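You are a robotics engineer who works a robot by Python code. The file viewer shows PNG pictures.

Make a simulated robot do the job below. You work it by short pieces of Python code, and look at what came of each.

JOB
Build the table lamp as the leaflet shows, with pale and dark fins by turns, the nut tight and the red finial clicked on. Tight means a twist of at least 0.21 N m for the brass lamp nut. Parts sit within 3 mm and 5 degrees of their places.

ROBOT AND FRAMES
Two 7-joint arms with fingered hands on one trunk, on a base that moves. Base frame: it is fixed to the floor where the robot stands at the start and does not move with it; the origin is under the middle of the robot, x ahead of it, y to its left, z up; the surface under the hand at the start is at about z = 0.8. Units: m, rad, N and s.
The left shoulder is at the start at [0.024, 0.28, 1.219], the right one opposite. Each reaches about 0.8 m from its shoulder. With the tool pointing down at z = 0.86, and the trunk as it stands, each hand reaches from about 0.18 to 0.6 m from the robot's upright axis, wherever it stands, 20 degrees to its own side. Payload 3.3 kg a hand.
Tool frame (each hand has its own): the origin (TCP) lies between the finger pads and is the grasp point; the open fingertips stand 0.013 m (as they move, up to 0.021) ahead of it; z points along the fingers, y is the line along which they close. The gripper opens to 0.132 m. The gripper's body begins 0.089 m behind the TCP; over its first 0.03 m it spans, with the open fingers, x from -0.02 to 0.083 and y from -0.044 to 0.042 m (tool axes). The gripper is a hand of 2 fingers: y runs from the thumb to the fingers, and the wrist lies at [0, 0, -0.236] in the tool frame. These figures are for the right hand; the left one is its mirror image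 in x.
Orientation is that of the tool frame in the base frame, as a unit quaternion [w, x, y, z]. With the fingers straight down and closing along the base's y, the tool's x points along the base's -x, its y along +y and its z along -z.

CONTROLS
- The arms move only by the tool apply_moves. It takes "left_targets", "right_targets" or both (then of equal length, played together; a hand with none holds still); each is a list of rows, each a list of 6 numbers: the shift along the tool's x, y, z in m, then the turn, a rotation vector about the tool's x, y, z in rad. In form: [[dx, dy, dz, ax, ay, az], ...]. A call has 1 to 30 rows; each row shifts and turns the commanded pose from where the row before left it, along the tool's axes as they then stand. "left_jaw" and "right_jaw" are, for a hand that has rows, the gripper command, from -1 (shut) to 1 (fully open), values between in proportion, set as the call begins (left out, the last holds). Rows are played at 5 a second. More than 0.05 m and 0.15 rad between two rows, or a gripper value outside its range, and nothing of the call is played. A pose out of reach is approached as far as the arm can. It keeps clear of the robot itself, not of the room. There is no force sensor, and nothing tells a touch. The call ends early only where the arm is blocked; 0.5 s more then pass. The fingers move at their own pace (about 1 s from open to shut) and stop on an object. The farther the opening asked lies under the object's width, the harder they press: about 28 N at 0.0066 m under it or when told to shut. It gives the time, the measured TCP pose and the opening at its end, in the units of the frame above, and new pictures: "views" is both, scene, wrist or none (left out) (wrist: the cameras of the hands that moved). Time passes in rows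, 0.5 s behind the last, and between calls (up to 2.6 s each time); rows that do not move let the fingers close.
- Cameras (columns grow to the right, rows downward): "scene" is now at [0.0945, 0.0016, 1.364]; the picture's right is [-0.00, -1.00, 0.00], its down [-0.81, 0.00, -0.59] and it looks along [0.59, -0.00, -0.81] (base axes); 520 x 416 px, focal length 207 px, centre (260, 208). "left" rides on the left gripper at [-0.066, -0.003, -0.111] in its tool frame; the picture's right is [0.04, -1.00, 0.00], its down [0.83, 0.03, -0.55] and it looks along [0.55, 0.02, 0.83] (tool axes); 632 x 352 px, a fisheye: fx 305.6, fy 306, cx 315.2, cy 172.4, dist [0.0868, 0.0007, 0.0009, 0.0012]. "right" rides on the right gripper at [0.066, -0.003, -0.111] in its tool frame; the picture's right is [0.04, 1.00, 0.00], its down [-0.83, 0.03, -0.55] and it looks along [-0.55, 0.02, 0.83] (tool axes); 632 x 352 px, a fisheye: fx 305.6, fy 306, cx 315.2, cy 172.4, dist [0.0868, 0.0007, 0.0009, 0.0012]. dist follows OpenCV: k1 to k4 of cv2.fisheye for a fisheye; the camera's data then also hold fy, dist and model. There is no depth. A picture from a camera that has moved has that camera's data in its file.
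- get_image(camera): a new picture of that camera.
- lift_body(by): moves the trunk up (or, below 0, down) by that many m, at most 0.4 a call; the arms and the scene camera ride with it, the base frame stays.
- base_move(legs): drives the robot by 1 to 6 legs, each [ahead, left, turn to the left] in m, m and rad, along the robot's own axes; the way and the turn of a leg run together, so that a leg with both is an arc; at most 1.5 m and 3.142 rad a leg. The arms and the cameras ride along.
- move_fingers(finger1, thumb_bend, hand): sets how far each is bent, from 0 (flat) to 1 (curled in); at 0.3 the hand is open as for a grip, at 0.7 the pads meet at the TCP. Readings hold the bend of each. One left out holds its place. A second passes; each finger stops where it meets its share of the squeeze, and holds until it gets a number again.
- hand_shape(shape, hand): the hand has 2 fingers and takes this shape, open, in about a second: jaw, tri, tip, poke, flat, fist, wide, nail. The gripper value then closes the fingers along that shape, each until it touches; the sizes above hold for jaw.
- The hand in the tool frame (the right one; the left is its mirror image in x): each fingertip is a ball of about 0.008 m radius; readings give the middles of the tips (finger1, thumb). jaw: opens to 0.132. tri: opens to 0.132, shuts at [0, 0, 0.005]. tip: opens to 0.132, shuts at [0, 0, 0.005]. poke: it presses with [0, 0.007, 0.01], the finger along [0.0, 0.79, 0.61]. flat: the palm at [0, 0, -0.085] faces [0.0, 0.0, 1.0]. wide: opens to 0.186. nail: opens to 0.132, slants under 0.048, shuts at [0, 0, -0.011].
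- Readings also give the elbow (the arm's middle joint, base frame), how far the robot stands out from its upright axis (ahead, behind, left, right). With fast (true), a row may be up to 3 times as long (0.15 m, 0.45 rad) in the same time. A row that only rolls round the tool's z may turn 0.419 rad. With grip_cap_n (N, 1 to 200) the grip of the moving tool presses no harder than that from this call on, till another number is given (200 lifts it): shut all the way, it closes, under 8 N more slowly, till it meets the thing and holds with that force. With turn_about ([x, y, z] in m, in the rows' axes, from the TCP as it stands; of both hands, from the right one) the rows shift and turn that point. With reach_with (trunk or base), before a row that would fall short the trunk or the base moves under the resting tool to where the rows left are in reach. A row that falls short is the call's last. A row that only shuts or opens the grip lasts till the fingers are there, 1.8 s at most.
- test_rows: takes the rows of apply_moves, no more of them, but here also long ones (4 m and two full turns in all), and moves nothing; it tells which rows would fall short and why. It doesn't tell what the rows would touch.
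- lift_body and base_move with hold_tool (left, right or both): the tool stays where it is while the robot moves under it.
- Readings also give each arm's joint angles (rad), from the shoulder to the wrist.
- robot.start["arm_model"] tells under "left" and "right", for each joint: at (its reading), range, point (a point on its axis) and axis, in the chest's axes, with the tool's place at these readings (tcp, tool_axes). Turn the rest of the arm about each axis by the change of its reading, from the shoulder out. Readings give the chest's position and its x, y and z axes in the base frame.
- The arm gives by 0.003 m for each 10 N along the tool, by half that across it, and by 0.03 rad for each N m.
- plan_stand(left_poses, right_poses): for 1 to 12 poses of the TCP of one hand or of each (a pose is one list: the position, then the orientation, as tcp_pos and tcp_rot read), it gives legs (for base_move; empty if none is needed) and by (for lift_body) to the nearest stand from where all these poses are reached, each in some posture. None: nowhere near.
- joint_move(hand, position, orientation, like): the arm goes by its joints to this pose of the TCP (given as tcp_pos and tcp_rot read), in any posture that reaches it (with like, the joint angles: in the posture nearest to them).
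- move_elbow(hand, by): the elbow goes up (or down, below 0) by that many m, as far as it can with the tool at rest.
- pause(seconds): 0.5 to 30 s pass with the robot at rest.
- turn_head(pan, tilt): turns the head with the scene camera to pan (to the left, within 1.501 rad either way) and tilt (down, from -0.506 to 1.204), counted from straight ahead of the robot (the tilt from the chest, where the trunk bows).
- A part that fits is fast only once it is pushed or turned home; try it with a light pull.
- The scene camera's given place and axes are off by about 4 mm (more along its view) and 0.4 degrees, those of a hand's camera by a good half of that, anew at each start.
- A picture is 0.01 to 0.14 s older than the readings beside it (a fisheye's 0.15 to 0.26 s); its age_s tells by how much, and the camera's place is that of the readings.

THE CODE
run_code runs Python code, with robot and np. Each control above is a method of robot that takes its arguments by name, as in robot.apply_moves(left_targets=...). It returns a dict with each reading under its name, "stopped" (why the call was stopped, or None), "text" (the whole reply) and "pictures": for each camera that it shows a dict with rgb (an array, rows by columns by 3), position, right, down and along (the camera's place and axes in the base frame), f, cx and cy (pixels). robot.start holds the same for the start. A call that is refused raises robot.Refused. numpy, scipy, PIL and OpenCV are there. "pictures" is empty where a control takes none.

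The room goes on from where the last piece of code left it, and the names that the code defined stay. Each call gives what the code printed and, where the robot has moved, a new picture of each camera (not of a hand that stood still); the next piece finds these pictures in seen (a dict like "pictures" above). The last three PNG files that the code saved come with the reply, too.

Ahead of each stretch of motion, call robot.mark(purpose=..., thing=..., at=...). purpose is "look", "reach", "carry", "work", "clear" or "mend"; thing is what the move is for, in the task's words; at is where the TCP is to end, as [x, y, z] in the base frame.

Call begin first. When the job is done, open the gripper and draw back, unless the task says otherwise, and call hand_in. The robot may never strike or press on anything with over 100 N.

Request:
begin()

```text
The code runs in /workdir/runs/start0.
time_s: 0.0
left_tcp_pos: [0.1819, 0.4881, 1.0842]
left_tcp_rot: [-0.001, 0.001, 1.0, -0.001]
left_gripper_width: 0.1318
left_shape: jaw
left_bend: [0.3, 0.3]
left_fingertips: [[-0.0008, 0.0739, 0.0052], [-0.0003, -0.0754, 0.0053]]
left_joint angles: [2.381, -0.11, 1.454, 2.302, 1.098, 0.684, -2.414]
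left_elbow: [0.2268, 0.2782, 1.4277]
right_tcp_pos: [0.344, -0.044, 1.1445]
right_tcp_rot: [-0.001, 0.0, 1.0, -0.001]
right_gripper_width: 0.1319
right_shape: jaw
right_bend: [0.3, 0.3]
right_fingertips: [[0.0004, 0.0739, 0.0052], [0.0, -0.0747, 0.0042]]
right_joint angles: [2.508, -0.086, -1.941, 1.475, -1.21, 0.951, 1.562]
right_elbow: [0.2075, -0.2278, 1.4417]
trunk travel left (down, up): [-0.5, 0.261]
robot x, y, heading: [0.0003, 0.004, 0.0]
stands out: [0.384, 0.28, 0.571, 0.335]
chest position: [0.0077, 0.0016, 1.2184]
chest axes: [[0.9997, 0.0, -0.0227], [0.0, 1.0, -0.0014], [0.0227, 0.0014, 0.9997]]
head pan, tilt: [-0.005, 0.935]
at 0 s; pictures: scene, right, left
```

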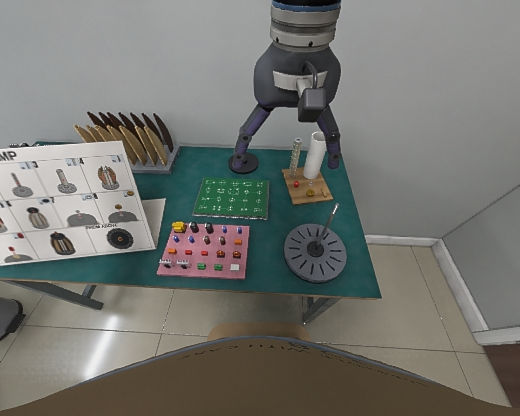

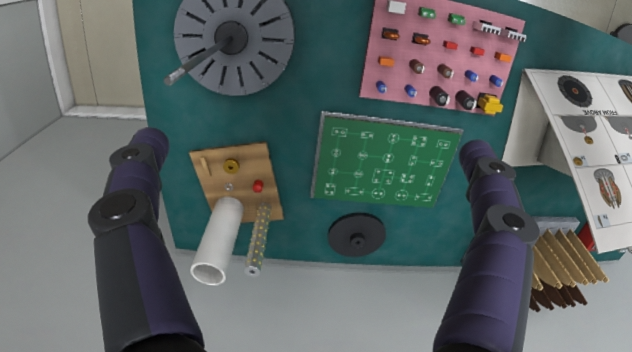

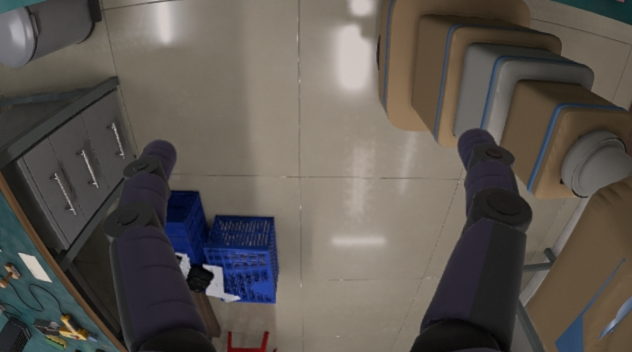

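```python
import numpy as np, cv2, json
from PIL import Image
print(robot.start.keys())
print(robot.start['arm_model'])
for k,v in robot.start['pictures'].items():
    print(k,{a:b for a,b in v.items() if a!='rgb'})
def save(img,name,box=None,s=1):
    im=Image.fromarray(img)
    if box: im=im.crop(box)
    im=im.resize((int(im.width*s),int(im.height*s)),Image.LANCZOS)
    im.save(name)
P=robot.start['pictures']
save(P['scene']['rgb'],'a.png',(0,100,200,280),6)
save(P['scene']['rgb'],'b.png',(200,110,400,310),5)
save(P['right']['rgb'],'c.png',(130,0,410,300),4)
print([m for m in dir(robot) if not m.startswith('_')])
```

```text
dict_keys(['stopped', 'text', 'time_s', 'left_tcp_pos', 'left_tcp_rot', 'left_gripper_width', 'left_shape', 'left_bend', 'left_fingertips', 'left_joint angles', 'left_elbow', 'right_tcp_pos', 'right_tcp_rot', 'right_gripper_width', 'right_shape', 'right_bend', 'right_fingertips', 'right_joint angles', 'right_elbow', 'trunk travel left (down, up)', 'robot x, y, heading', 'stands out', 'chest position', 'chest axes', 'head pan, tilt', 'pictures', 'arm_model'])
{'left': {'at': [2.3815, -0.10961, 1.45351, 2.30226, 1.09781, 0.68365, -2.41344], 'range': [[-1.15192, 2.96706], [-0.40143, 2.56563], [-2.56563, 2.56563], [0.03491, 2.51327], [-1.46608, 1.46608], [-2.00713, 2.00713], [-3.00197, 3.00197]], 'point': [[0.0164, 0.2125, 0.0012], [0.0164, 0.2786, 0.0013], [0.076, 0.2689, 0.0644], [0.2149, 0.2744, 0.2162], [0.1372, 0.4507, 0.1625], [0.1683, 0.4842, 0.1085], [0.1696, 0.4843, 0.0535]], 'axis': [[0.0, -1.0, -0.0014], [-0.7268, -0.001, 0.6869], [-0.6827, 0.1104, -0.7223], [-0.7306, -0.1173, 0.6727], [-0.5011, -0.5772, -0.6448], [-0.7457, 0.666, -0.0167], [-0.0239, -0.0017, 0.9997]], 'slides': [False, False, False, False, False, False, False], 'tcp': [0.1739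, 0.4846, -0.1278], 'tool_axes': [[-0.9997, 0.0007, -0.0239], [0.0007, 1.0, 0.0017], [0.0239, 0.0017, -0.9997]]}, 'right': {'at': [2.50821, -0.08587, -1.94046, 1.47411, -1.20969, 0.95051, 1.5619], 'range': [[-1.15192, 2.96706], [-0.40143, 2.56563], [-2.56563, 2.56563], [0.03491, 2.51327], [-1.46608, 1.46608], [-2.00713, 2.00713], [-3.00197, 3.00197]], 'point': [[0.0164, -0.2158, 0.0006], [0.0164, -0.2819, 0.0005], [0.0677, -0.2745, 0.0708], [0.1944, -0.2309, 0.2271], [0.2697, -0.0463, 0.2114], [0.3283, -0.0467, 0.1717], [0.3296, -0.0467, 0.1167]], 'axis': [[0.0, -1.0, -0.0014], [0.8077, 0.0008, -0.5895], [0.5874, 0.0846, 0.8049], [-0.7714, 0.3593, 0.5252], [0.561, -0.0054, 0.8278], [0.0084, 1.0, 0.0009], [0.0247, 0.0007, -0.9997]], 'slides': [False, False, False, False, False, False, False], 'tcp': [0.3341, -0.0466, -0.0646], 'tool_axes': [[-0.9997, -0.0005, -0.0247], [-0.0005, 1.0, 0.0007], [0.0247, 0.0007, -0.9997]]}}
scene {'position': array([0.0945, 0.0016, 1.364 ]), 'right': array([-0.0045, -1.    ,  0.0014]), 'down': array([-0.8069,  0.0029, -0.5907]), 'along': array([ 0.5907, -0.0038, -0.8069]), 'f': 207.4, 'cx': 260.0, 'cy': 208.0, 'age_s': 0.11}
right {'position': array([ 0.2782, -0.0463,  1.255 ]), 'right': array([-0.0399,  0.9992, -0.003 ]), 'down': array([0.8335, 0.035 , 0.5514]), 'along': array([ 0.551 ,  0.0195, -0.8342]), 'f': 305.6, 'cx': 315.2, 'cy': 172.4, 'fy': 306.0, 'dist': array([0.0868, 0.0007, 0.0009, 0.0012]), 'model': 'fisheye', 'age_s': 0.195}
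left {'position': array([0.248 , 0.4852, 1.1951]), 'right': array([-4.230e-02, -9.991e-01, -5.000e-04]), 'down': array([-0.8312,  0.0349,  0.5549]), 'along': array([-0.5543,  0.0239, -0.8319]), 'f': 305.6, 'cx': 315.2, 'cy': 172.4, 'fy': 306.0, 'dist': array([0.0868, 0.0007, 0.0009, 0.0012]), 'model': 'fisheye', 'age_s': 0.199}
['Refused', 'start']
at 0 s; pictures: a.png, b.png, c.png
```

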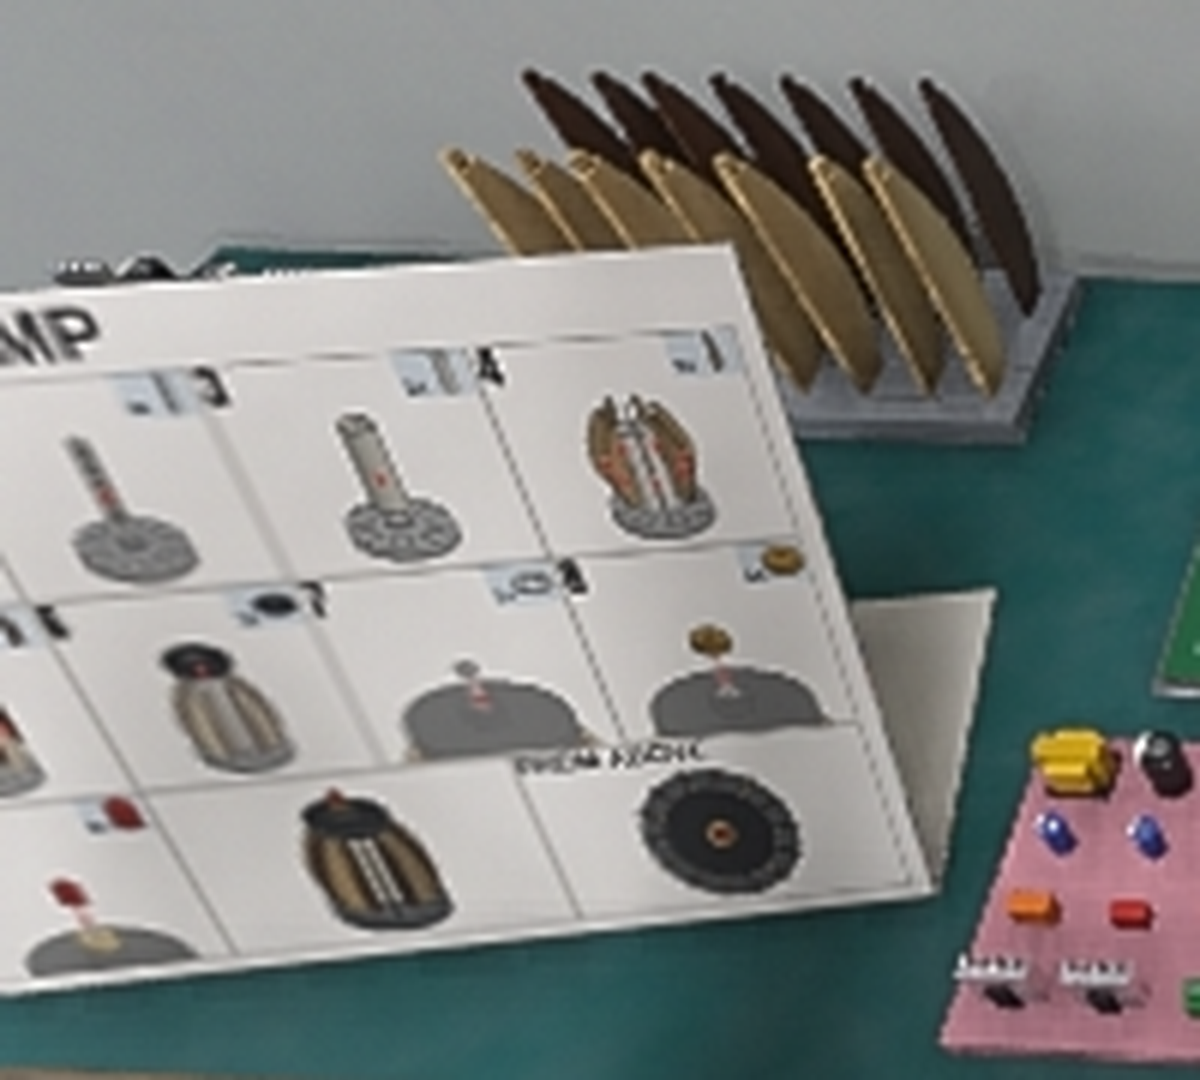

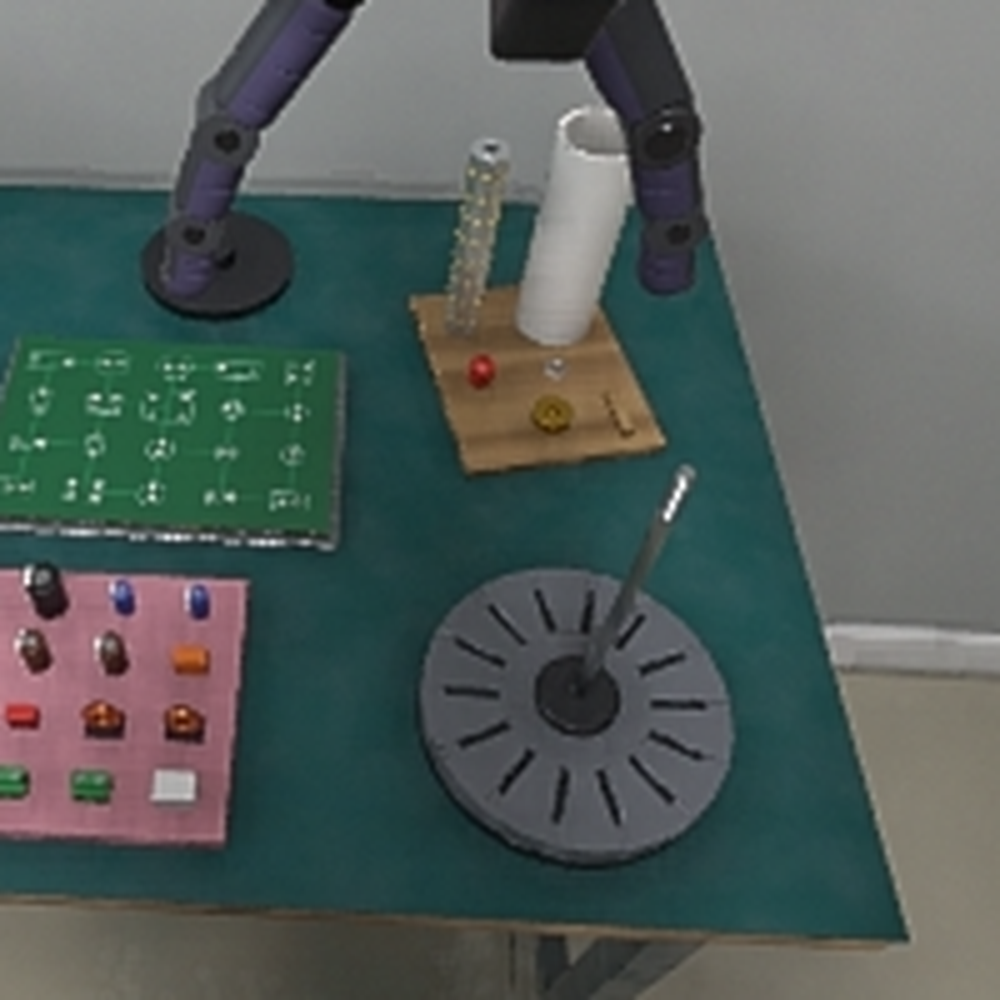

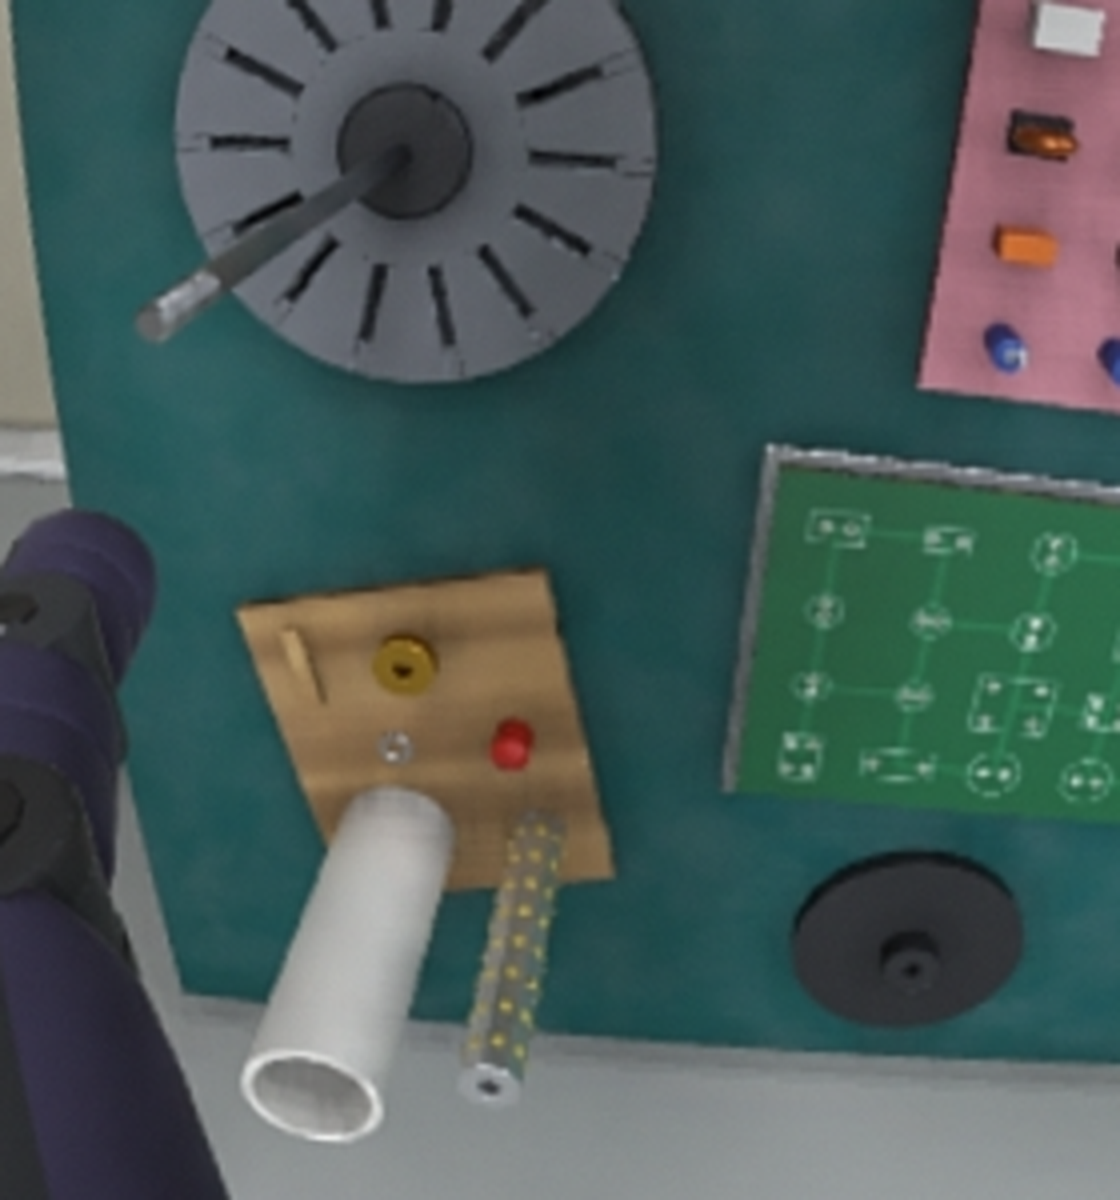

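```python
robot.mark(purpose="look", thing="leaflet", at=[0.344,-0.044,1.1445])
r=robot.turn_head(pan=0.85,tilt=0.75)
print(r['text'])
S1=r['pictures']['scene']
save(S1['rgb'],'a.png',None,2.5)
```

```text
time_s: 1.6
left_tcp_pos: [0.1816, 0.4883, 1.0841]
left_tcp_rot: [-0.002, 0.001, 1.0, -0.001]
left_gripper_width: 0.1318
left_shape: jaw
left_bend: [0.3, 0.3]
left_fingertips: [[-0.0008, 0.0739, 0.0052], [-0.0003, -0.0754, 0.0053]]
left_joint angles: [2.381, -0.108, 1.454, 2.302, 1.098, 0.684, -2.414]
left_elbow: [0.2257, 0.2772, 1.4287]
right_tcp_pos: [0.3441, -0.0439, 1.1444]
right_tcp_rot: [-0.001, 0.0, 1.0, -0.002]
right_gripper_width: 0.1319
right_shape: jaw
right_bend: [0.3, 0.3]
right_fingertips: [[0.0004, 0.0739, 0.0052], [0.0, -0.0747, 0.0042]]
right_joint angles: [2.508, -0.087, -1.943, 1.471, -1.21, 0.953, 1.56]
right_elbow: [0.2061, -0.23, 1.4431]
trunk travel left (down, up): [-0.5, 0.261]
robot x, y, heading: [0.0003, 0.004, 0.0]
stands out: [0.384, 0.28, 0.571, 0.335]
chest position: [0.0077, 0.0016, 1.2184]
chest axes: [[0.9997, 0.0, -0.0227], [0.0, 1.0, -0.0014], [0.0227, 0.0014, 0.9997]]
head pan, tilt: [0.848, 0.752]
at 2 s; pictures: scene, a.png
```

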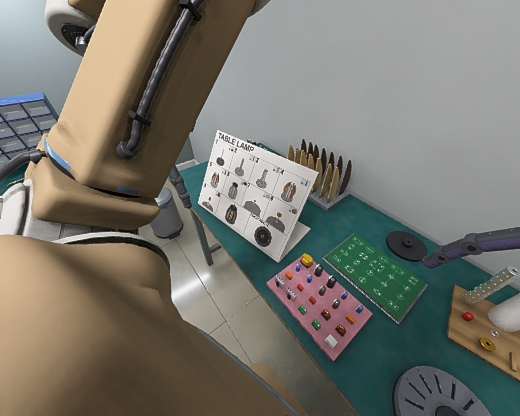

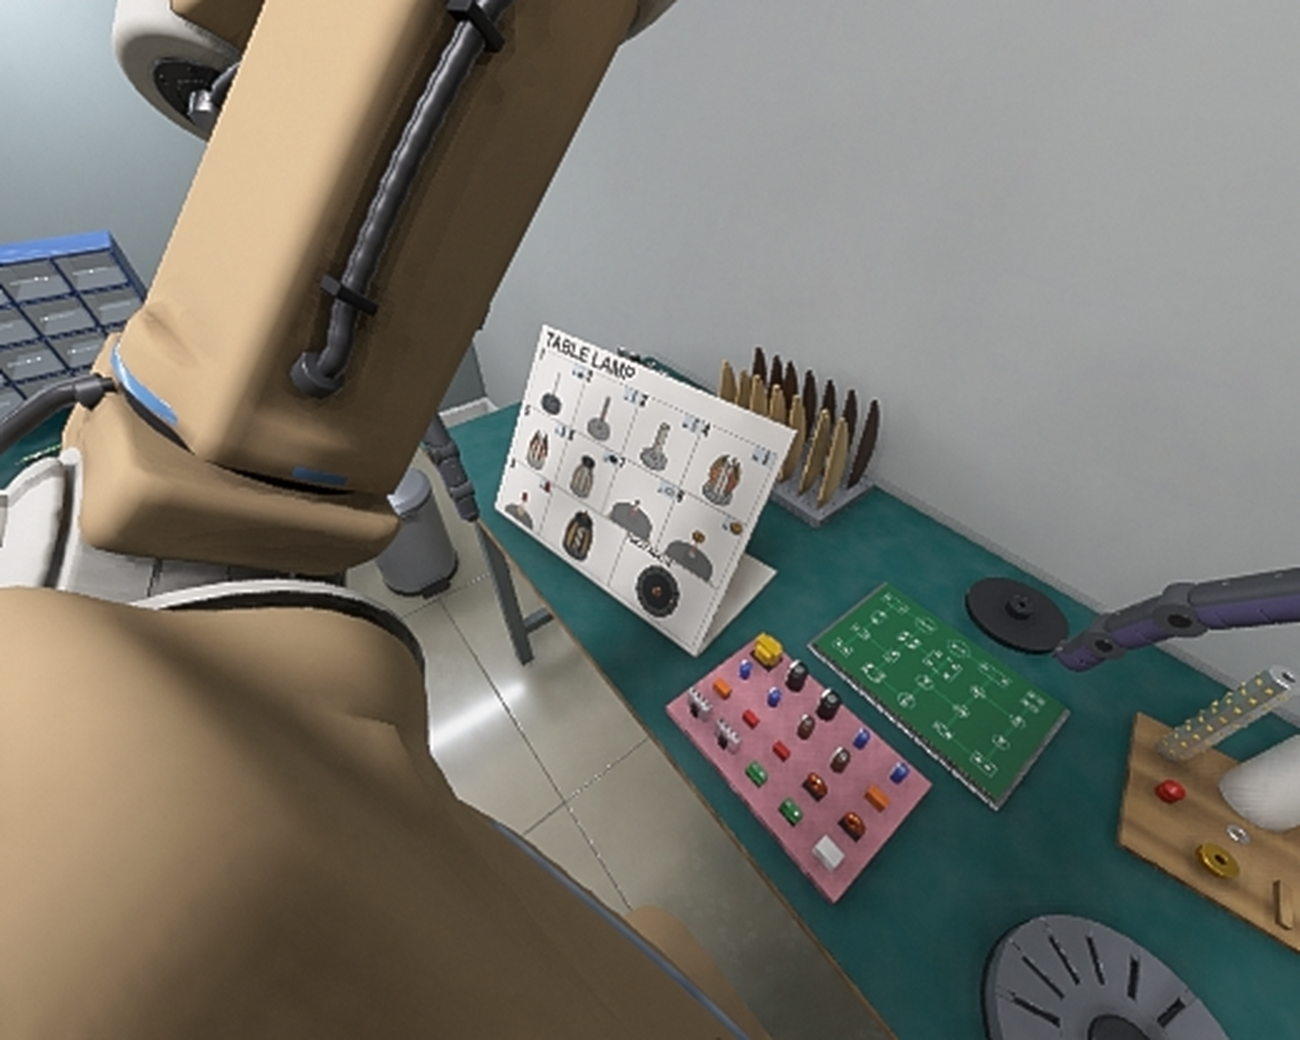

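```python
def avg(cam,n=6):
    ims=[]
    for i in range(n):
        r=robot.get_image(camera=cam)
        p=r['pictures'][cam]; ims.append(p['rgb'].astype(float))
    p=dict(p); p['rgb']=np.clip(np.mean(ims,0),0,255).astype(np.uint8)
    return p
S1=avg('scene')
print({a:b for a,b in S1.items() if a!='rgb'})
save(S1['rgb'],'a.png',(190,120,370,270),7)
```

```text
{'position': array([0.0757, 0.0648, 1.3786]), 'right': array([ 0.75  , -0.6614, -0.0013]), 'down': array([-0.454 , -0.5134, -0.7282]), 'along': array([ 0.481 ,  0.5468, -0.6853]), 'f': 207.4, 'cx': 260.0, 'cy': 208.0, 'age_s': 0.111}
at 2 s; pictures: a.png
```

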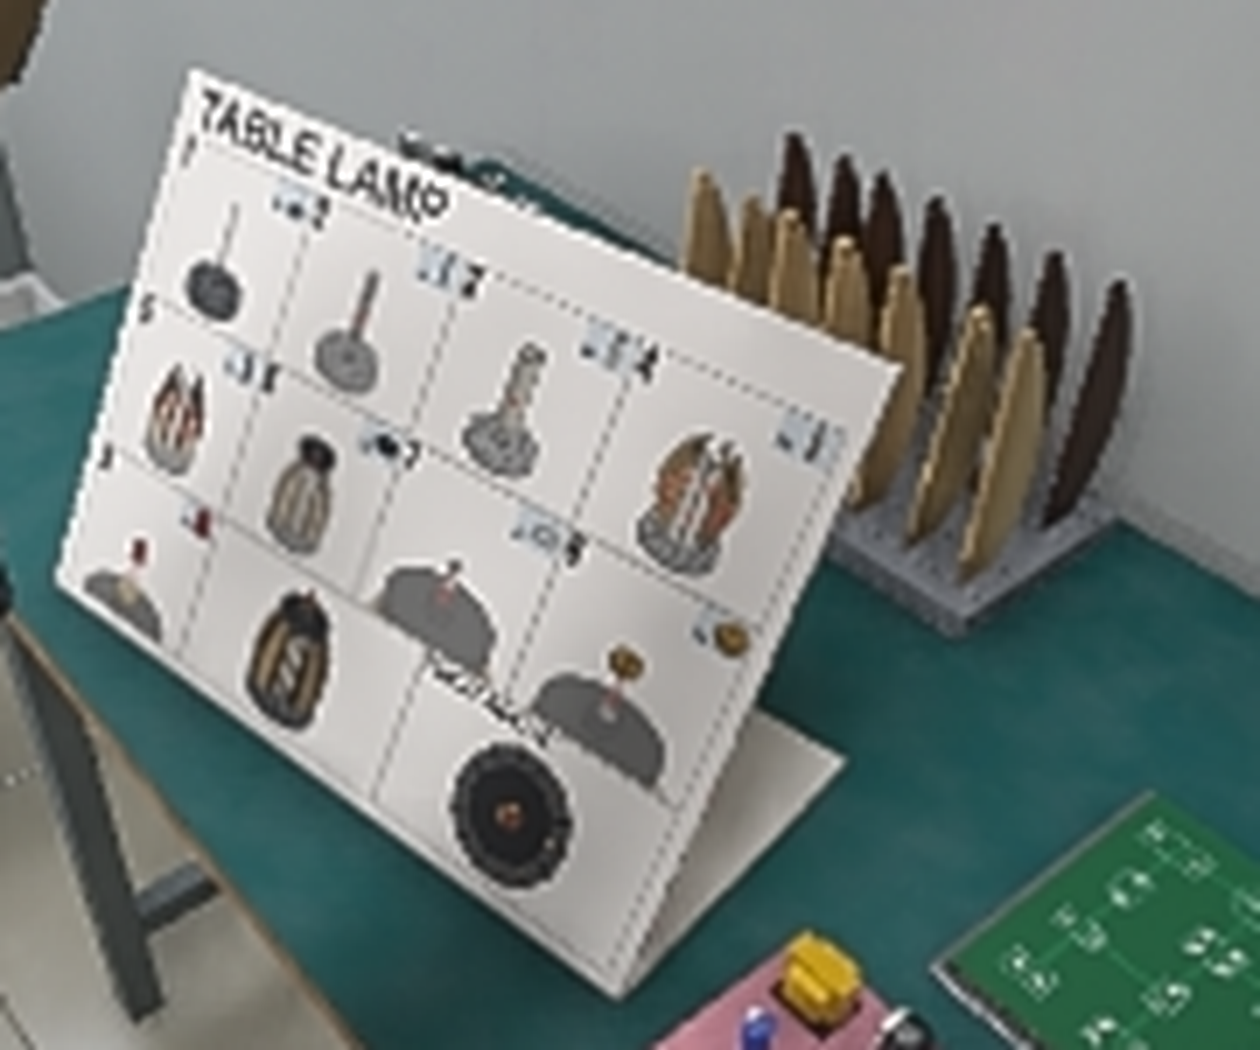

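```python
from scipy.spatial.transform import Rotation as Rot
from scipy.optimize import least_squares
def ray(p,u,v):
    if p.get('model')=='fisheye':
        x=(u-p['cx'])/p['f']; y=(v-p['cy'])/p['fy']
        td=np.hypot(x,y); th=td; k=p['dist']
        for i in range(20):
            f=th*(1+k[0]*th**2+k[1]*th**4+k[2]*th**6+k[3]*th**8)-td
            df=1+3*k[0]*th**2+5*k[1]*th**4+7*k[2]*th**6+9*k[3]*th**8
            th-=f/df
        s=np.sin(th)/max(td,1e-9); c=np.array([x*s,y*s,np.cos(th)])
    else:
        c=np.array([(u-p['cx'])/p['f'],(v-p['cy'])/p['f'],1.0])
    d=c[0]*np.array(p['right'])+c[1]*np.array(p['down'])+c[2]*np.array(p['along'])
    return np.array(p['position']),d/np.linalg.norm(d)
def proj(p,X):
    X=np.atleast_2d(X)-np.array(p['position'])
    x=X@p['right']; y=X@p['down']; z=X@p['along']
    if p.get('model')=='fisheye':
        r=np.hypot(x,y); th=np.arctan2(r,z); k=p['dist']
        td=th*(1+k[0]*th**2+k[1]*th**4+k[2]*th**6+k[3]*th**8)
        s=td/np.maximum(r,1e-12)
        return np.stack([p['cx']+p['f']*x*s,p['cy']+p['fy']*y*s],-1)
    return np.stack([p['cx']+p['f']*x/z,p['cy']+p['f']*y/z],-1)
def hit(p,u,v,z):
    o,d=ray(p,u,v); return o+d*(z-o[2])/d[2]
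def tri(obs):
    A=np.zeros((3,3)); b=np.zeros(3)
    for p,u,v in obs:
        o,d=ray(p,u,v); M=np.eye(3)-np.outer(d,d); A+=M; b+=M@o
    X=np.linalg.solve(A,b)
    return X,[np.round(proj(p,X)[0]-[u,v],1) for p,u,v in obs]
np.set_printoptions(precision=4,suppress=True,linewidth=160)
S0=P['scene']; R0=avg('right')
def cp(box,s,x,y): return (box[0]+x/s,box[1]+y/s)  # continuous coordinates (edge origin)
bS=(200,110);bR=(130,0)
pairs={'rodtop':((686,472),(152,322)),'rodfoot':((580,688),(403,153)),'ledtop':((489,149),(489,1086)),'nut':((552,411),(404,666)),'finial':((482,368),(511,748)),'washer':((556,368),(395,747)),
'board1':((467,473),(546,570)),'board2':((665,445),(238,609)),'board3':((410,298),(613,877)),'tubetop':((595,132),(313,1094)),'pink':((249,580),(918,386)),'green':((335,547),(768,447))}
for k,(a,b) in pairs.items():
    u=cp(bS,5,*a); w=cp(bR,4,*b)
    print(k,*tri([(S0,*u),(P['right'],*w)]), 'z.8:',hit(S0,*u,0.8),hit(P['right'],*w,0.8))
save(R0['rgb'],'a.png',None,2.5)
```

```text
rodtop [ 0.3419 -0.1543  1.0385] [array([ 1. , -0.3]), array([ 2.5, -0.6])] z.8: [ 0.5217 -0.2648  0.8   ] [ 0.4129 -0.2778  0.8   ]
rodfoot [ 0.3437 -0.1564  0.838 ] [array([ 0.6, -0. ]), array([1.2, 0. ])] z.8: [ 0.3616 -0.166   0.8   ] [ 0.3495 -0.1683  0.8   ]
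ledtop [ 0.706  -0.1357  0.9254] [array([1. , 0.2]), array([2. , 0.4])] z.8: [ 0.8821 -0.1706  0.8   ] [ 0.8676 -0.1743  0.8   ]
nut [ 0.5564 -0.1767  0.8243] [array([ 0.9, -0.1]), array([ 1.8, -0.1])] z.8: [ 0.5767 -0.1813  0.8   ] [ 0.5724 -0.1874  0.8   ]
finial [ 0.6082 -0.1361  0.8107] [array([0.8, 0.1]), array([1.6, 0.2])] z.8: [ 0.6185 -0.1358  0.8   ] [ 0.6157 -0.1412  0.8   ]
washer [ 0.6108 -0.1908  0.8088] [array([ 0.9, -0.1]), array([ 1.7, -0.2])] z.8: [ 0.6183 -0.1905  0.8   ] [ 0.6179 -0.197   0.8   ]
board1 [ 0.5249 -0.1187  0.7948] [array([0.7, 0.1]), array([1.5, 0.2])] z.8: [ 0.5214 -0.1151  0.8   ] [ 0.5217 -0.1204  0.8   ]
board2 [ 0.5374 -0.2533  0.8115] [array([ 0.8, -0.3]), array([ 1.5, -0.5])] z.8: [ 0.5453 -0.2555  0.8   ] [ 0.5451 -0.2618  0.8   ]
board3 [ 0.7235 -0.0955  0.7693] [array([0.8, 0.3]), array([1.4, 0.6])] z.8: [ 0.6927 -0.0877  0.8   ] [ 0.6938 -0.0952  0.8   ]
tubetop [ 0.5365 -0.1471  1.0598] [array([ 0.8, -0.9]), array([ 1.8, -1.9])] z.8: [ 0.9069 -0.2692  0.8   ] [ 0.8884 -0.2876  0.8   ]
pink [0.4347 0.0295 0.8016] [array([0.6, 0.3]), array([1.2, 0.7])] z.8: [0.4368 0.0316 0.8   ] [0.4342 0.0277 0.8   ]
green [ 0.4693 -0.0265  0.7864] [array([0.7, 0.3]), array([1.4, 0.6])] z.8: [ 0.4615 -0.0235  0.8   ] [ 0.4628 -0.0295  0.8   ]
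at 2 s; pictures: a.png
```

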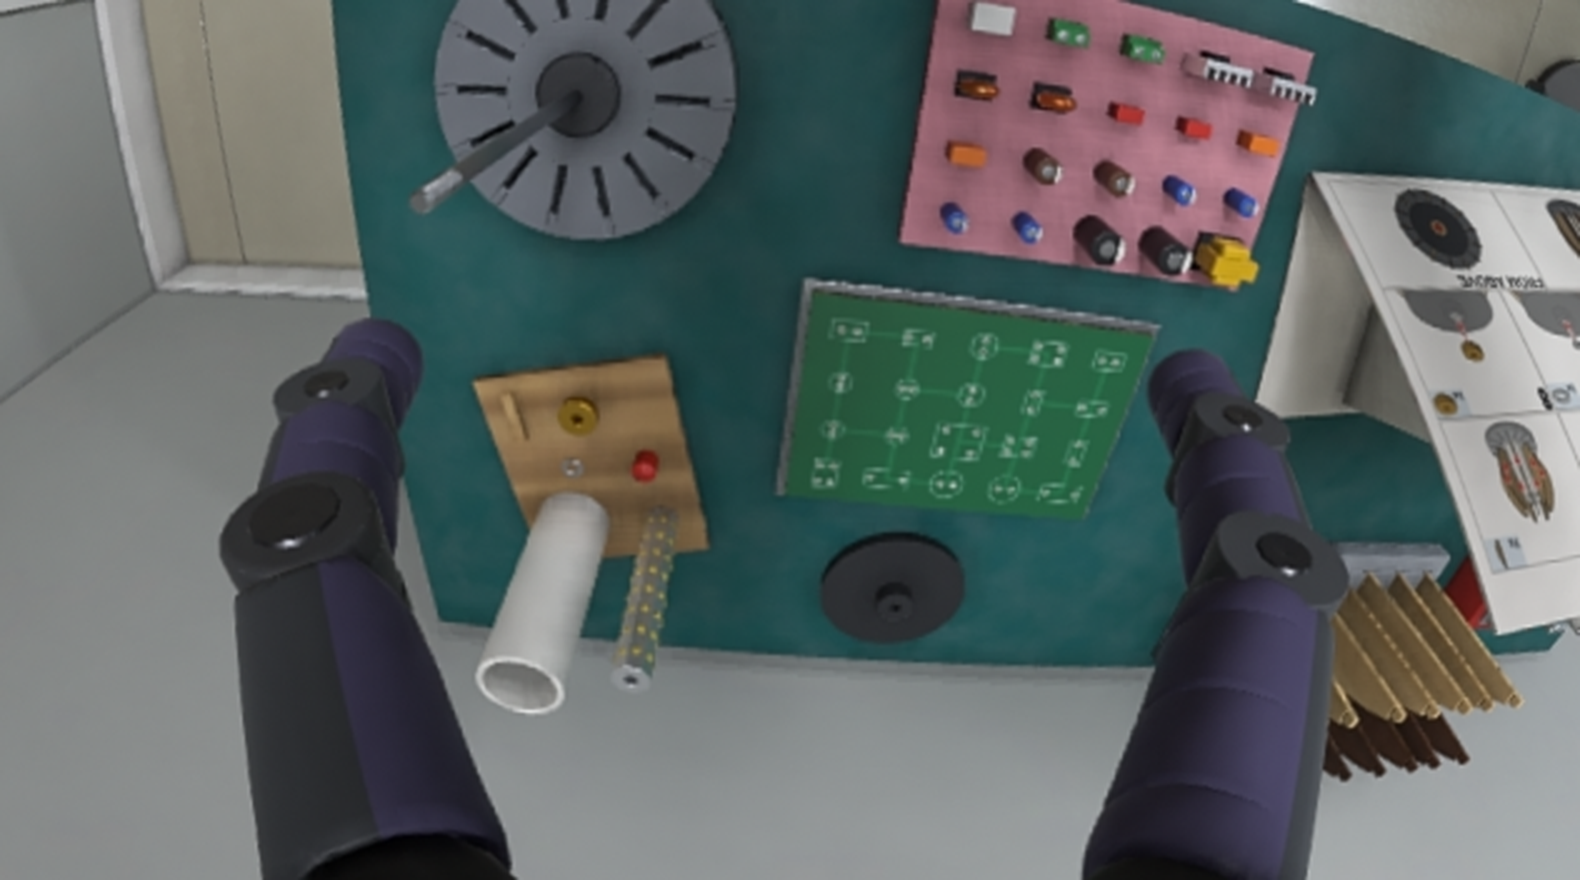

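```python
def s0(x,y): return (S0,x/6,100+y/6)
def s1(x,y): return (S1,190+x/7,120+y/7)
def r0(x,y): return (R0,x/2.5,y/2.5)
pts={'leaf TR':[s0(730,244),s1(903,365),r0(1497,633)],'leaf BR':[s0(935,890),s1(620,997),r0(1312,175)],'leaf foot':[s0(995,590),s1(845,762),r0(1255,420)],
'rackFR':[s0(1025,442),s1(958,636)],'rackBR':[s0(1080,280),s1(1120,515)],
'pale1 top':[s0(876,163),s1(1030,332)],'pale1 foot':[s0(990,397),s1(963,582)],'pale2 top':[s0(823,163),s1(980,312)],'pale2 foot':[s0(930,395),s1(912,545)],'pale3 top':[s0(727,160),s1(901,270)],'pale7 top':[s0(455,155),s1(701,173),r0(1516,700)],
'dark1 top':[s0(926,82),s1(1120,285)],'dark1 foot':[s0(1028,315),s1(1047,527)],'dark7 top':[s0(530,74),s1(793,136),r0(1465,760)]}
for k,o in pts.items(): print(k,*tri(o))
print('table edge',hit(S0,381,298,0.8),hit(S0,0,279,0.8),hit(S0,342,151,0.8),hit(S0,190,147,0.8))
print('leaf BL',hit(*s1(58,585),0.8))
print('legs',hit(S0,305,322,0),hit(S0,100,308,0),hit(S1,211,264,0))
print('cap',hit(S0,243.6,163,0.808),hit(*r0(893,588),0.808))
print('led foot',hit(*r0(662,517),0.81),'tube foot',hit(*r0(575,515),0.81))
print('base rim',[hit(*r0(*a),0.83) for a in [(434,80),(737,85),(590,240)]])
print('slot',[hit(*r0(*a),0.83) for a in [(457,90),(507,90),(657,99),(712,102)]])
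```

```text
leaf TR [0.5089 0.3183 1.0652] [array([1.8, 0.2]), array([-0.8, -0.6]), array([ 0.8, -0.1])]
leaf BR [0.3592 0.3005 0.803 ] [array([1.5, 0.2]), array([-0.5, -1.2]), array([ 0.4, -0.7])]
leaf foot [0.5472 0.3213 0.8041] [array([ 1., -0.]), array([-0.4, -1. ]), array([-0. , -1.3])]
rackFR [0.6444 0.324  0.8265] [array([0., 0.]), array([ 0., -0.])]
rackBR [0.758  0.3056 0.8601] [array([-0. , -0.3]), array([-0.1,  0.2])]
pale1 top [0.6608 0.3414 1.0039] [array([ 0., -0.]), array([-0.,  0.])]
pale1 foot [0.6297 0.3231 0.8758] [array([0. , 0.1]), array([ 0.1, -0.1])]
pale2 top [0.6652 0.371  1.0003] [array([0. , 0.2]), array([ 0.1, -0.2])]
pale2 foot [0.6324 0.358  0.8762] [array([-0. , -0.1]), array([-0.1,  0.1])]
pale3 top [0.6708 0.4225 0.9988] [array([0. , 0.1]), array([ 0. , -0.1])]
pale7 top [0.7136 0.5977 0.974 ] [array([0.8, 0.4]), array([-0.2, -0.3]), array([0.2, 0. ])]
dark1 top [0.7266 0.3341 1.008 ] [array([0.1, 0.4]), array([ 0.2, -0.3])]
dark1 foot [0.7038 0.3205 0.8738] [array([0. , 0.2]), array([ 0.1, -0.2])]
dark7 top [0.792  0.5922 0.9768] [array([1. , 0.2]), array([-0.1, -0.7]), array([ 0.2, -0.8])]
table edge [ 0.2208 -0.3095  0.8   ] [0.2731 0.6995 0.8   ] [ 0.8045 -0.3487  0.8   ] [0.8329 0.2979 0.8   ]
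leaf BL [0.3069 0.7171 0.8   ]
legs [ 0.2708 -0.2627  0.    ] [0.3505 0.9615 0.    ] [ 0.3591  0.9474 -0.    ]
cap [0.722  0.0627 0.808 ] [0.7238 0.0566 0.808 ]
led foot [ 0.6539 -0.1288  0.81  ] tube foot [ 0.656  -0.1971  0.81  ]
base rim [array([ 0.3327, -0.2431,  0.83  ]), array([ 0.3384, -0.0726,  0.83  ]), array([ 0.4289, -0.1583,  0.83  ])]
slot [array([ 0.3391, -0.2298,  0.83  ]), array([ 0.3404, -0.2001,  0.83  ]), array([ 0.3467, -0.1159,  0.83  ]), array([ 0.348 , -0.0859,  0.83  ])]
at 2 s; pictures: none, as the robot has not moved
```

```python
L0=avg('left',3)
save(L0['rgb'],'a.png',(332,0,632,352),3.5)
def q_of(R):
    q=Rot.from_matrix(R).as_quat(); return [q[3],q[0],q[1],q[2]]
def R_of(q): return Rot.from_quat([q[1],q[2],q[3],q[0]]).as_matrix()
def Rz(a): return Rot.from_euler('z',a).as_matrix()
def Ry(a): return Rot.from_euler('y',a).as_matrix()
def Rx(a): return Rot.from_euler('x',a).as_matrix()
RD={'right':R_of([0,0,1,0]),'left':R_of([0,1,0,0])}
for hand in ['left','right']:
  for poses in ([[0.68,0.35,1.0]],[[0.78,0.6,1.0]],[[0.68,0.35,1.0],[0.345,-0.158,1.05]],[[0.78,0.6,1.0],[0.345,-0.158,1.05]],[[0.655,-0.13,0.97],[0.345,-0.158,1.22]]):
    try:
        r=robot.plan_stand(**{hand+'_poses':[p+q_of(RD[hand]) for p in poses]})
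        print(hand,poses,r['text'])
    except robot.Refused as e: print('ref',e)
```

```text
left [[0.68, 0.35, 1.0]] legs: [[0.075, 0.075, 0.0], [0.0, 0.0, -0.524]]
by: 0.0
left [[0.78, 0.6, 1.0]] legs: [[0.15, 0.3, 0.0], [0.0, 0.0, -1.047]]
by: -0.1
left [[0.68, 0.35, 1.0], [0.345, -0.158, 1.05]] legs: [[0.075, 0.0, 0.0], [0.0, 0.0, -1.047]]
by: 0.0
left [[0.78, 0.6, 1.0], [0.345, -0.158, 1.05]] legs: [[0.15, 0.3, 0.0], [0.0, 0.0, -1.571]]
by: -0.1
left [[0.655, -0.13, 0.97], [0.345, -0.158, 1.22]] legs: [[0.0, -0.075, 0.0], [0.0, 0.0, -1.047]]
by: 0.0
right [[0.68, 0.35, 1.0]] legs: [[0.075, 0.225, 0.0], [0.0, 0.0, 1.047]]
by: 0.0
right [[0.78, 0.6, 1.0]] legs: [[0.15, 0.525, 0.0], [0.0, 0.0, 1.047]]
by: -0.1
right [[0.68, 0.35, 1.0], [0.345, -0.158, 1.05]] legs: [[0.15, 0.375, 0.0], [0.0, 0.0, 0.524]]
by: -0.1
right [[0.78, 0.6, 1.0], [0.345, -0.158, 1.05]] legs: [[0.075, 0.45, 0.0], [0.0, 0.0, 1.047]]
by: 0.1
right [[0.655, -0.13, 0.97], [0.345, -0.158, 1.22]] legs: [[0.075, 0.0, 0.0], [0.0, 0.0, 0.524]]
by: 0.0
at 2 s; pictures: scene, a.png
```

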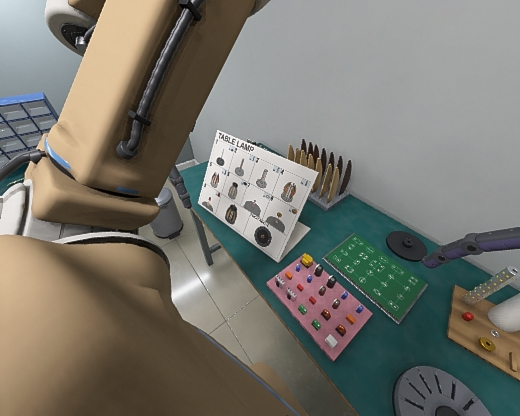

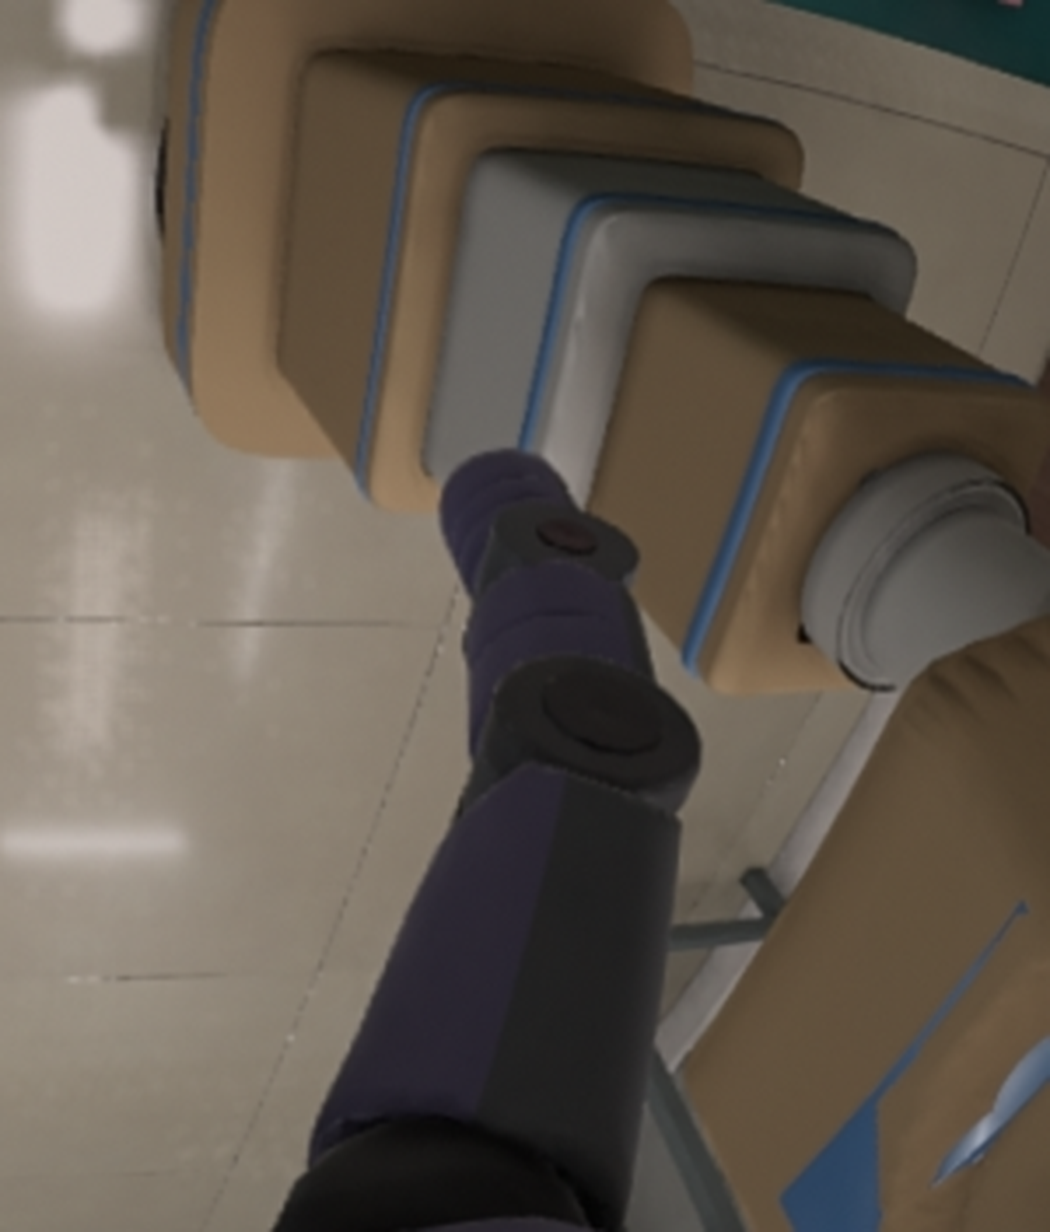

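```python
def l0(x,y): return (L0,332+x/3.5,y/3.5)
for nm,a,b in [('top',(795,370),(688,670)),('mid',(590,203),(520,470)),('low',(425,90),(362,495)),('chassis',(215,-20),(185,390))]:
    for z in np.arange(0.2,1.1,0.02):
        A=hit(*l0(*a),z);B=hit(*l0(*b),z)
        if abs(A[0]+B[0])<0.012: print(nm,round(z,2),A,B)
AM=robot.start['arm_model']
def fk(hand,q,full=False):
    m=AM[hand]; R=np.eye(3); t=np.zeros(3); pts=[]; axs=[]
    for i in range(7):
        a=np.array(m['axis'][i]); a=a/np.linalg.norm(a); p=np.array(m['point'][i])
        pts.append(R@p+t); axs.append(R@a)
        Ri=Rot.from_rotvec(a*(q[i]-m['at'][i])).as_matrix()
        t=R@(p-Ri@p)+t; R=R@Ri
    T=R@np.array(m['tcp'])+t; Rt=R@np.array(m['tool_axes']).T
    if full: return T,Rt,np.array(pts),np.array(axs)
    return T,Rt
def chest_of(r): return np.array(r['chest position']),np.array(r['chest axes']).T
def ik(hand,pos,Rt,chest,q0,w=0.02,margin=0.05,it=80):
    c,C=chest; p=C.T@(np.array(pos)-c); Rg=C.T@Rt
    rg=np.array(AM[hand]['range']); lo=rg[:,0]+margin; hi=rg[:,1]-margin
    q=np.clip(np.array(q0,float),lo,hi)
    for k in range(it):
        T,R,pts,axs=fk(hand,q,True)
        e=np.r_[p-T,0.3*Rot.from_matrix(Rg@R.T).as_rotvec()]
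        if np.linalg.norm(e)<1e-4: break
        J=np.vstack([np.cross(axs,T-pts).T,0.3*axs.T])
        free=np.ones(7,bool)
        for _ in range(3):
            Jf=J*free
            dq=Jf.T@np.linalg.solve(Jf@Jf.T+1e-4*np.eye(6),e)
            bad=((q<=lo+1e-6)&(dq<0))|((q>=hi-1e-6)&(dq>0))
            if not bad.any(): break
            free&=~bad
        m=np.abs(dq).max()
        if m>0.3: dq*=0.3/m
        q=np.clip(q+dq,lo,hi)
    T,R,pts,axs=fk(hand,q,True)
    e=np.r_[p-T,0.3*Rot.from_matrix(Rg@R.T).as_rotvec()]
    return q,np.linalg.norm(e),pts@C.T+c
st=robot.start
for h in ['left','right']:
    T,R=fk(h,st[h+'_joint angles']); c,C=chest_of(st); print(C@T+c, st[h+'_tcp_pos'])
# top view grid of the table for orientation
print([hit(S1,190+x/7,120+y/7,0.8) for x,y in [(0,600),(0,330),(120,290),(1260,600)]])
```

```text
top 0.78 [0.0876 0.0824 0.78  ] [-0.0917  0.082   0.78  ]
mid 0.52 [0.1033 0.0522 0.52  ] [-0.1008  0.0629  0.52  ]
low 0.44 [0.1609 0.1495 0.44  ] [-0.1636  0.1542  0.44  ]
low 0.46 [0.1632 0.1584 0.46  ] [-0.1527  0.163   0.46  ]
[0.1787 0.4859 1.086 ] [0.1819, 0.4881, 1.0842]
[ 0.34   -0.0454  1.146 ] [0.344, -0.044, 1.1445]
[array([0.2748, 0.7279, 0.8   ]), array([0.4148, 0.9958, 0.8   ]), array([0.5104, 0.9865, 0.8   ]), array([0.83  , 0.2369, 0.8   ])]
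at 2 s; pictures: none, as the robot has not moved
```

```python
LAST=dict(r=None); LOG=[]
def upd(r):
    if 'left_tcp_pos' in r: LAST['r']=r
    return r
upd(robot.get_image(camera='scene'))
print(LAST['r'] is not None)
def pose(h,r=None):
    r=r or LAST['r']; return np.array(r[h+'_tcp_pos'],float),R_of(r[h+'_tcp_rot'])
def ori(h,yaw,tilt=(0,0)):
    return Rot.from_rotvec([tilt[0],tilt[1],0]).as_matrix()@Rz(yaw)@RD[h]
def unori(h,R,near=0.0):
    z=-R[:,2]; ax=np.cross([0,0,1],z); s=np.linalg.norm(ax); a=np.arctan2(s,z[2])
    t=ax/s*a if s>1e-9 else np.zeros(3)
    M=Rot.from_rotvec(t).as_matrix().T@R@RD[h].T
    yaw=np.arctan2(M[1,0],M[0,0]); yaw+=2*np.pi*np.round((near-yaw)/(2*np.pi))
    return yaw,t[:2]
YAW={'left':-np.pi,'right':0.0}
def state(h):
    p,R=pose(h); y,t=unori(h,R,YAW[h]); return np.r_[p,y,t]
def dense(W,rad):
    W=[np.array(w,float) for w in W]; out=[W[0]]
    def seg(a,b):
        for s in np.linspace(0,1,60)[1:]: out.append(a+(b-a)*s)
    cur=W[0]
    for i in range(1,len(W)-1):
        a,b,c=W[i-1],W[i],W[i+1]; rr=rad[i-1] if hasattr(rad,'__len__') else rad
        la=np.linalg.norm((b-a)[:3])+1e-9; lc=np.linalg.norm((c-b)[:3])+1e-9
        p=b+(a-b)*min(rr/la,0.5); q=b+(c-b)*min(rr/lc,0.5)
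        seg(cur,p)
        for s in np.linspace(0,1,40)[1:]: out.append((1-s)**2*p+2*s*(1-s)*b+s*s*q)
        cur=q
    seg(cur,W[-1]); return np.array(out)
def sample(W,v=0.045,w=0.14,rad=0.05,n=None,ease=True):
    D=dense(W,rad); d=np.diff(D,axis=0)
    c=np.maximum(np.linalg.norm(d[:,:3],axis=1)/v,np.linalg.norm(d[:,3:],axis=1)/w)+1e-9
    s=np.r_[0,np.cumsum(c)]; L=s[-1]
    N=n or max(1,int(np.ceil(L+(1.4 if ease and L>1.5 else 0))))
    wts=np.ones(N)
    if ease and N>=4: wts[0]=wts[-1]=0.45; wts[1]=wts[-2]=0.85
    t=np.cumsum(wts)/wts.sum()*L
    return np.stack([np.interp(t,s,D[:,k]) for k in range(6)],1)
def rows_of(h,S,p,R):
    rows=[]
    for s in S:
        Rn=ori(h,s[3],s[4:6])
        rows.append([float(x) for x in np.r_[R.T@(s[:3]-p),Rot.from_matrix(R.T@Rn).as_rotvec()]]); p,R=s[:3],Rn
    return rows
def W6(p,yaw,tilt=(0,0)): return np.r_[p,yaw,tilt]
def brief(r,hs):
    for h in hs:
        print(h,'t',r['time_s'],'state',state(h),'w',r[h+'_gripper_width'],'q',r[h+'_joint angles'],'elb',r[h+'_elbow'],'stop',r['stopped'])
def go(h,W,v=0.045,w=0.14,rad=0.05,jaw=None,test=False,quiet=False,hold=0,**kw):
    s0=state(h); S=sample([s0]+list(W),v,w,rad); p,R=pose(h); rows=rows_of(h,S,p,R)+[[0.0]*6]*hold
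    if test:
        rr=rows if len(rows)<=30 else rows_of(h,sample([s0]+list(W),v,w,rad,n=30),p,R)
        print(len(rows),'rows',robot.test_rows(**{h+'_targets':rr})['text']); return
    nc=int(np.ceil(len(rows)/30)); k=int(np.ceil(len(rows)/nc))
    for i in range(0,len(rows),k):
        a={h+'_targets':rows[i:i+k]}; a.update(kw)
        if jaw is not None: a[h+'_jaw']=float(jaw)
        r=upd(robot.apply_moves(**a))
        YAW[h]=S[min(i+k,len(S))-1][3]
        if r['stopped']: print(r['text']); break
    if not quiet: brief(r,[h])
    return r
if LAST['r'] is None: upd(r)
print(LAST['r']['text'][:300]); print(state('left'),state('right'))
go('left',[W6([0.285,0.51,1.045],0.05,(0,-0.3))],test=True)
```

```text
False
Traceback (most recent call last):
  File "code8", line 68, in <module>
    print(LAST['r']['text'][:300]); print(state('left'),state('right'))
          ~~~~~~~~~^^^^^^^^
TypeError: 'NoneType' object is not subscriptable
at 2 s; pictures: none, as the robot has not moved
```

```python
LAST['r']=robot.start
print(state('left'),state('right'))
go('left',[W6([0.285,0.51,1.045],0.05,(0,-0.3))],test=True)
```

```text
[ 0.1819  0.4881  1.0842 -3.1436 -0.002   0.002 ] [ 0.344  -0.044   1.1445  0.     -0.002   0.002 ]
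25 rows every row is in reach
left fingertips at the last pose, as now bent (base frame): [[0.289, 0.435, 1.042], [0.282, 0.583, 1.04]]
at 2 s; pictures: scene
```

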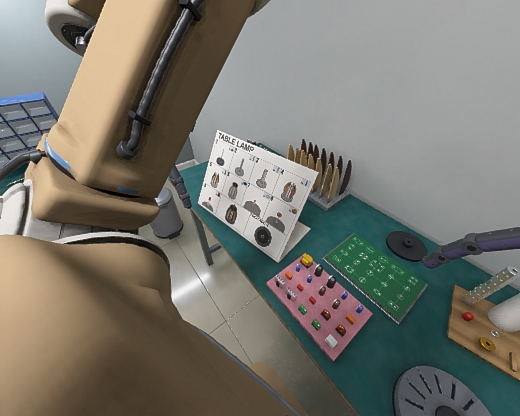

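```python
robot.mark(purpose="look", thing="leaflet", at=[0.285,0.51,1.045])
go('left',[W6([0.285,0.51,1.045],0.05,(0,-0.3))])
L1=avg('left',6)
im=np.ascontiguousarray(L1['rgb'][::-1,::-1])
save(im,'a.png',None,3)
```

```text
left t 7.5 state [ 0.2832  0.509   1.0472  0.0466  0.0011 -0.3053] w 0.1318 q [2.463, 0.058, 1.768, 2.21, 1.044, 0.318, 0.892] elb [0.2138, 0.3274, 1.438] stop None
at 8 s; pictures: scene, left, a.png
```

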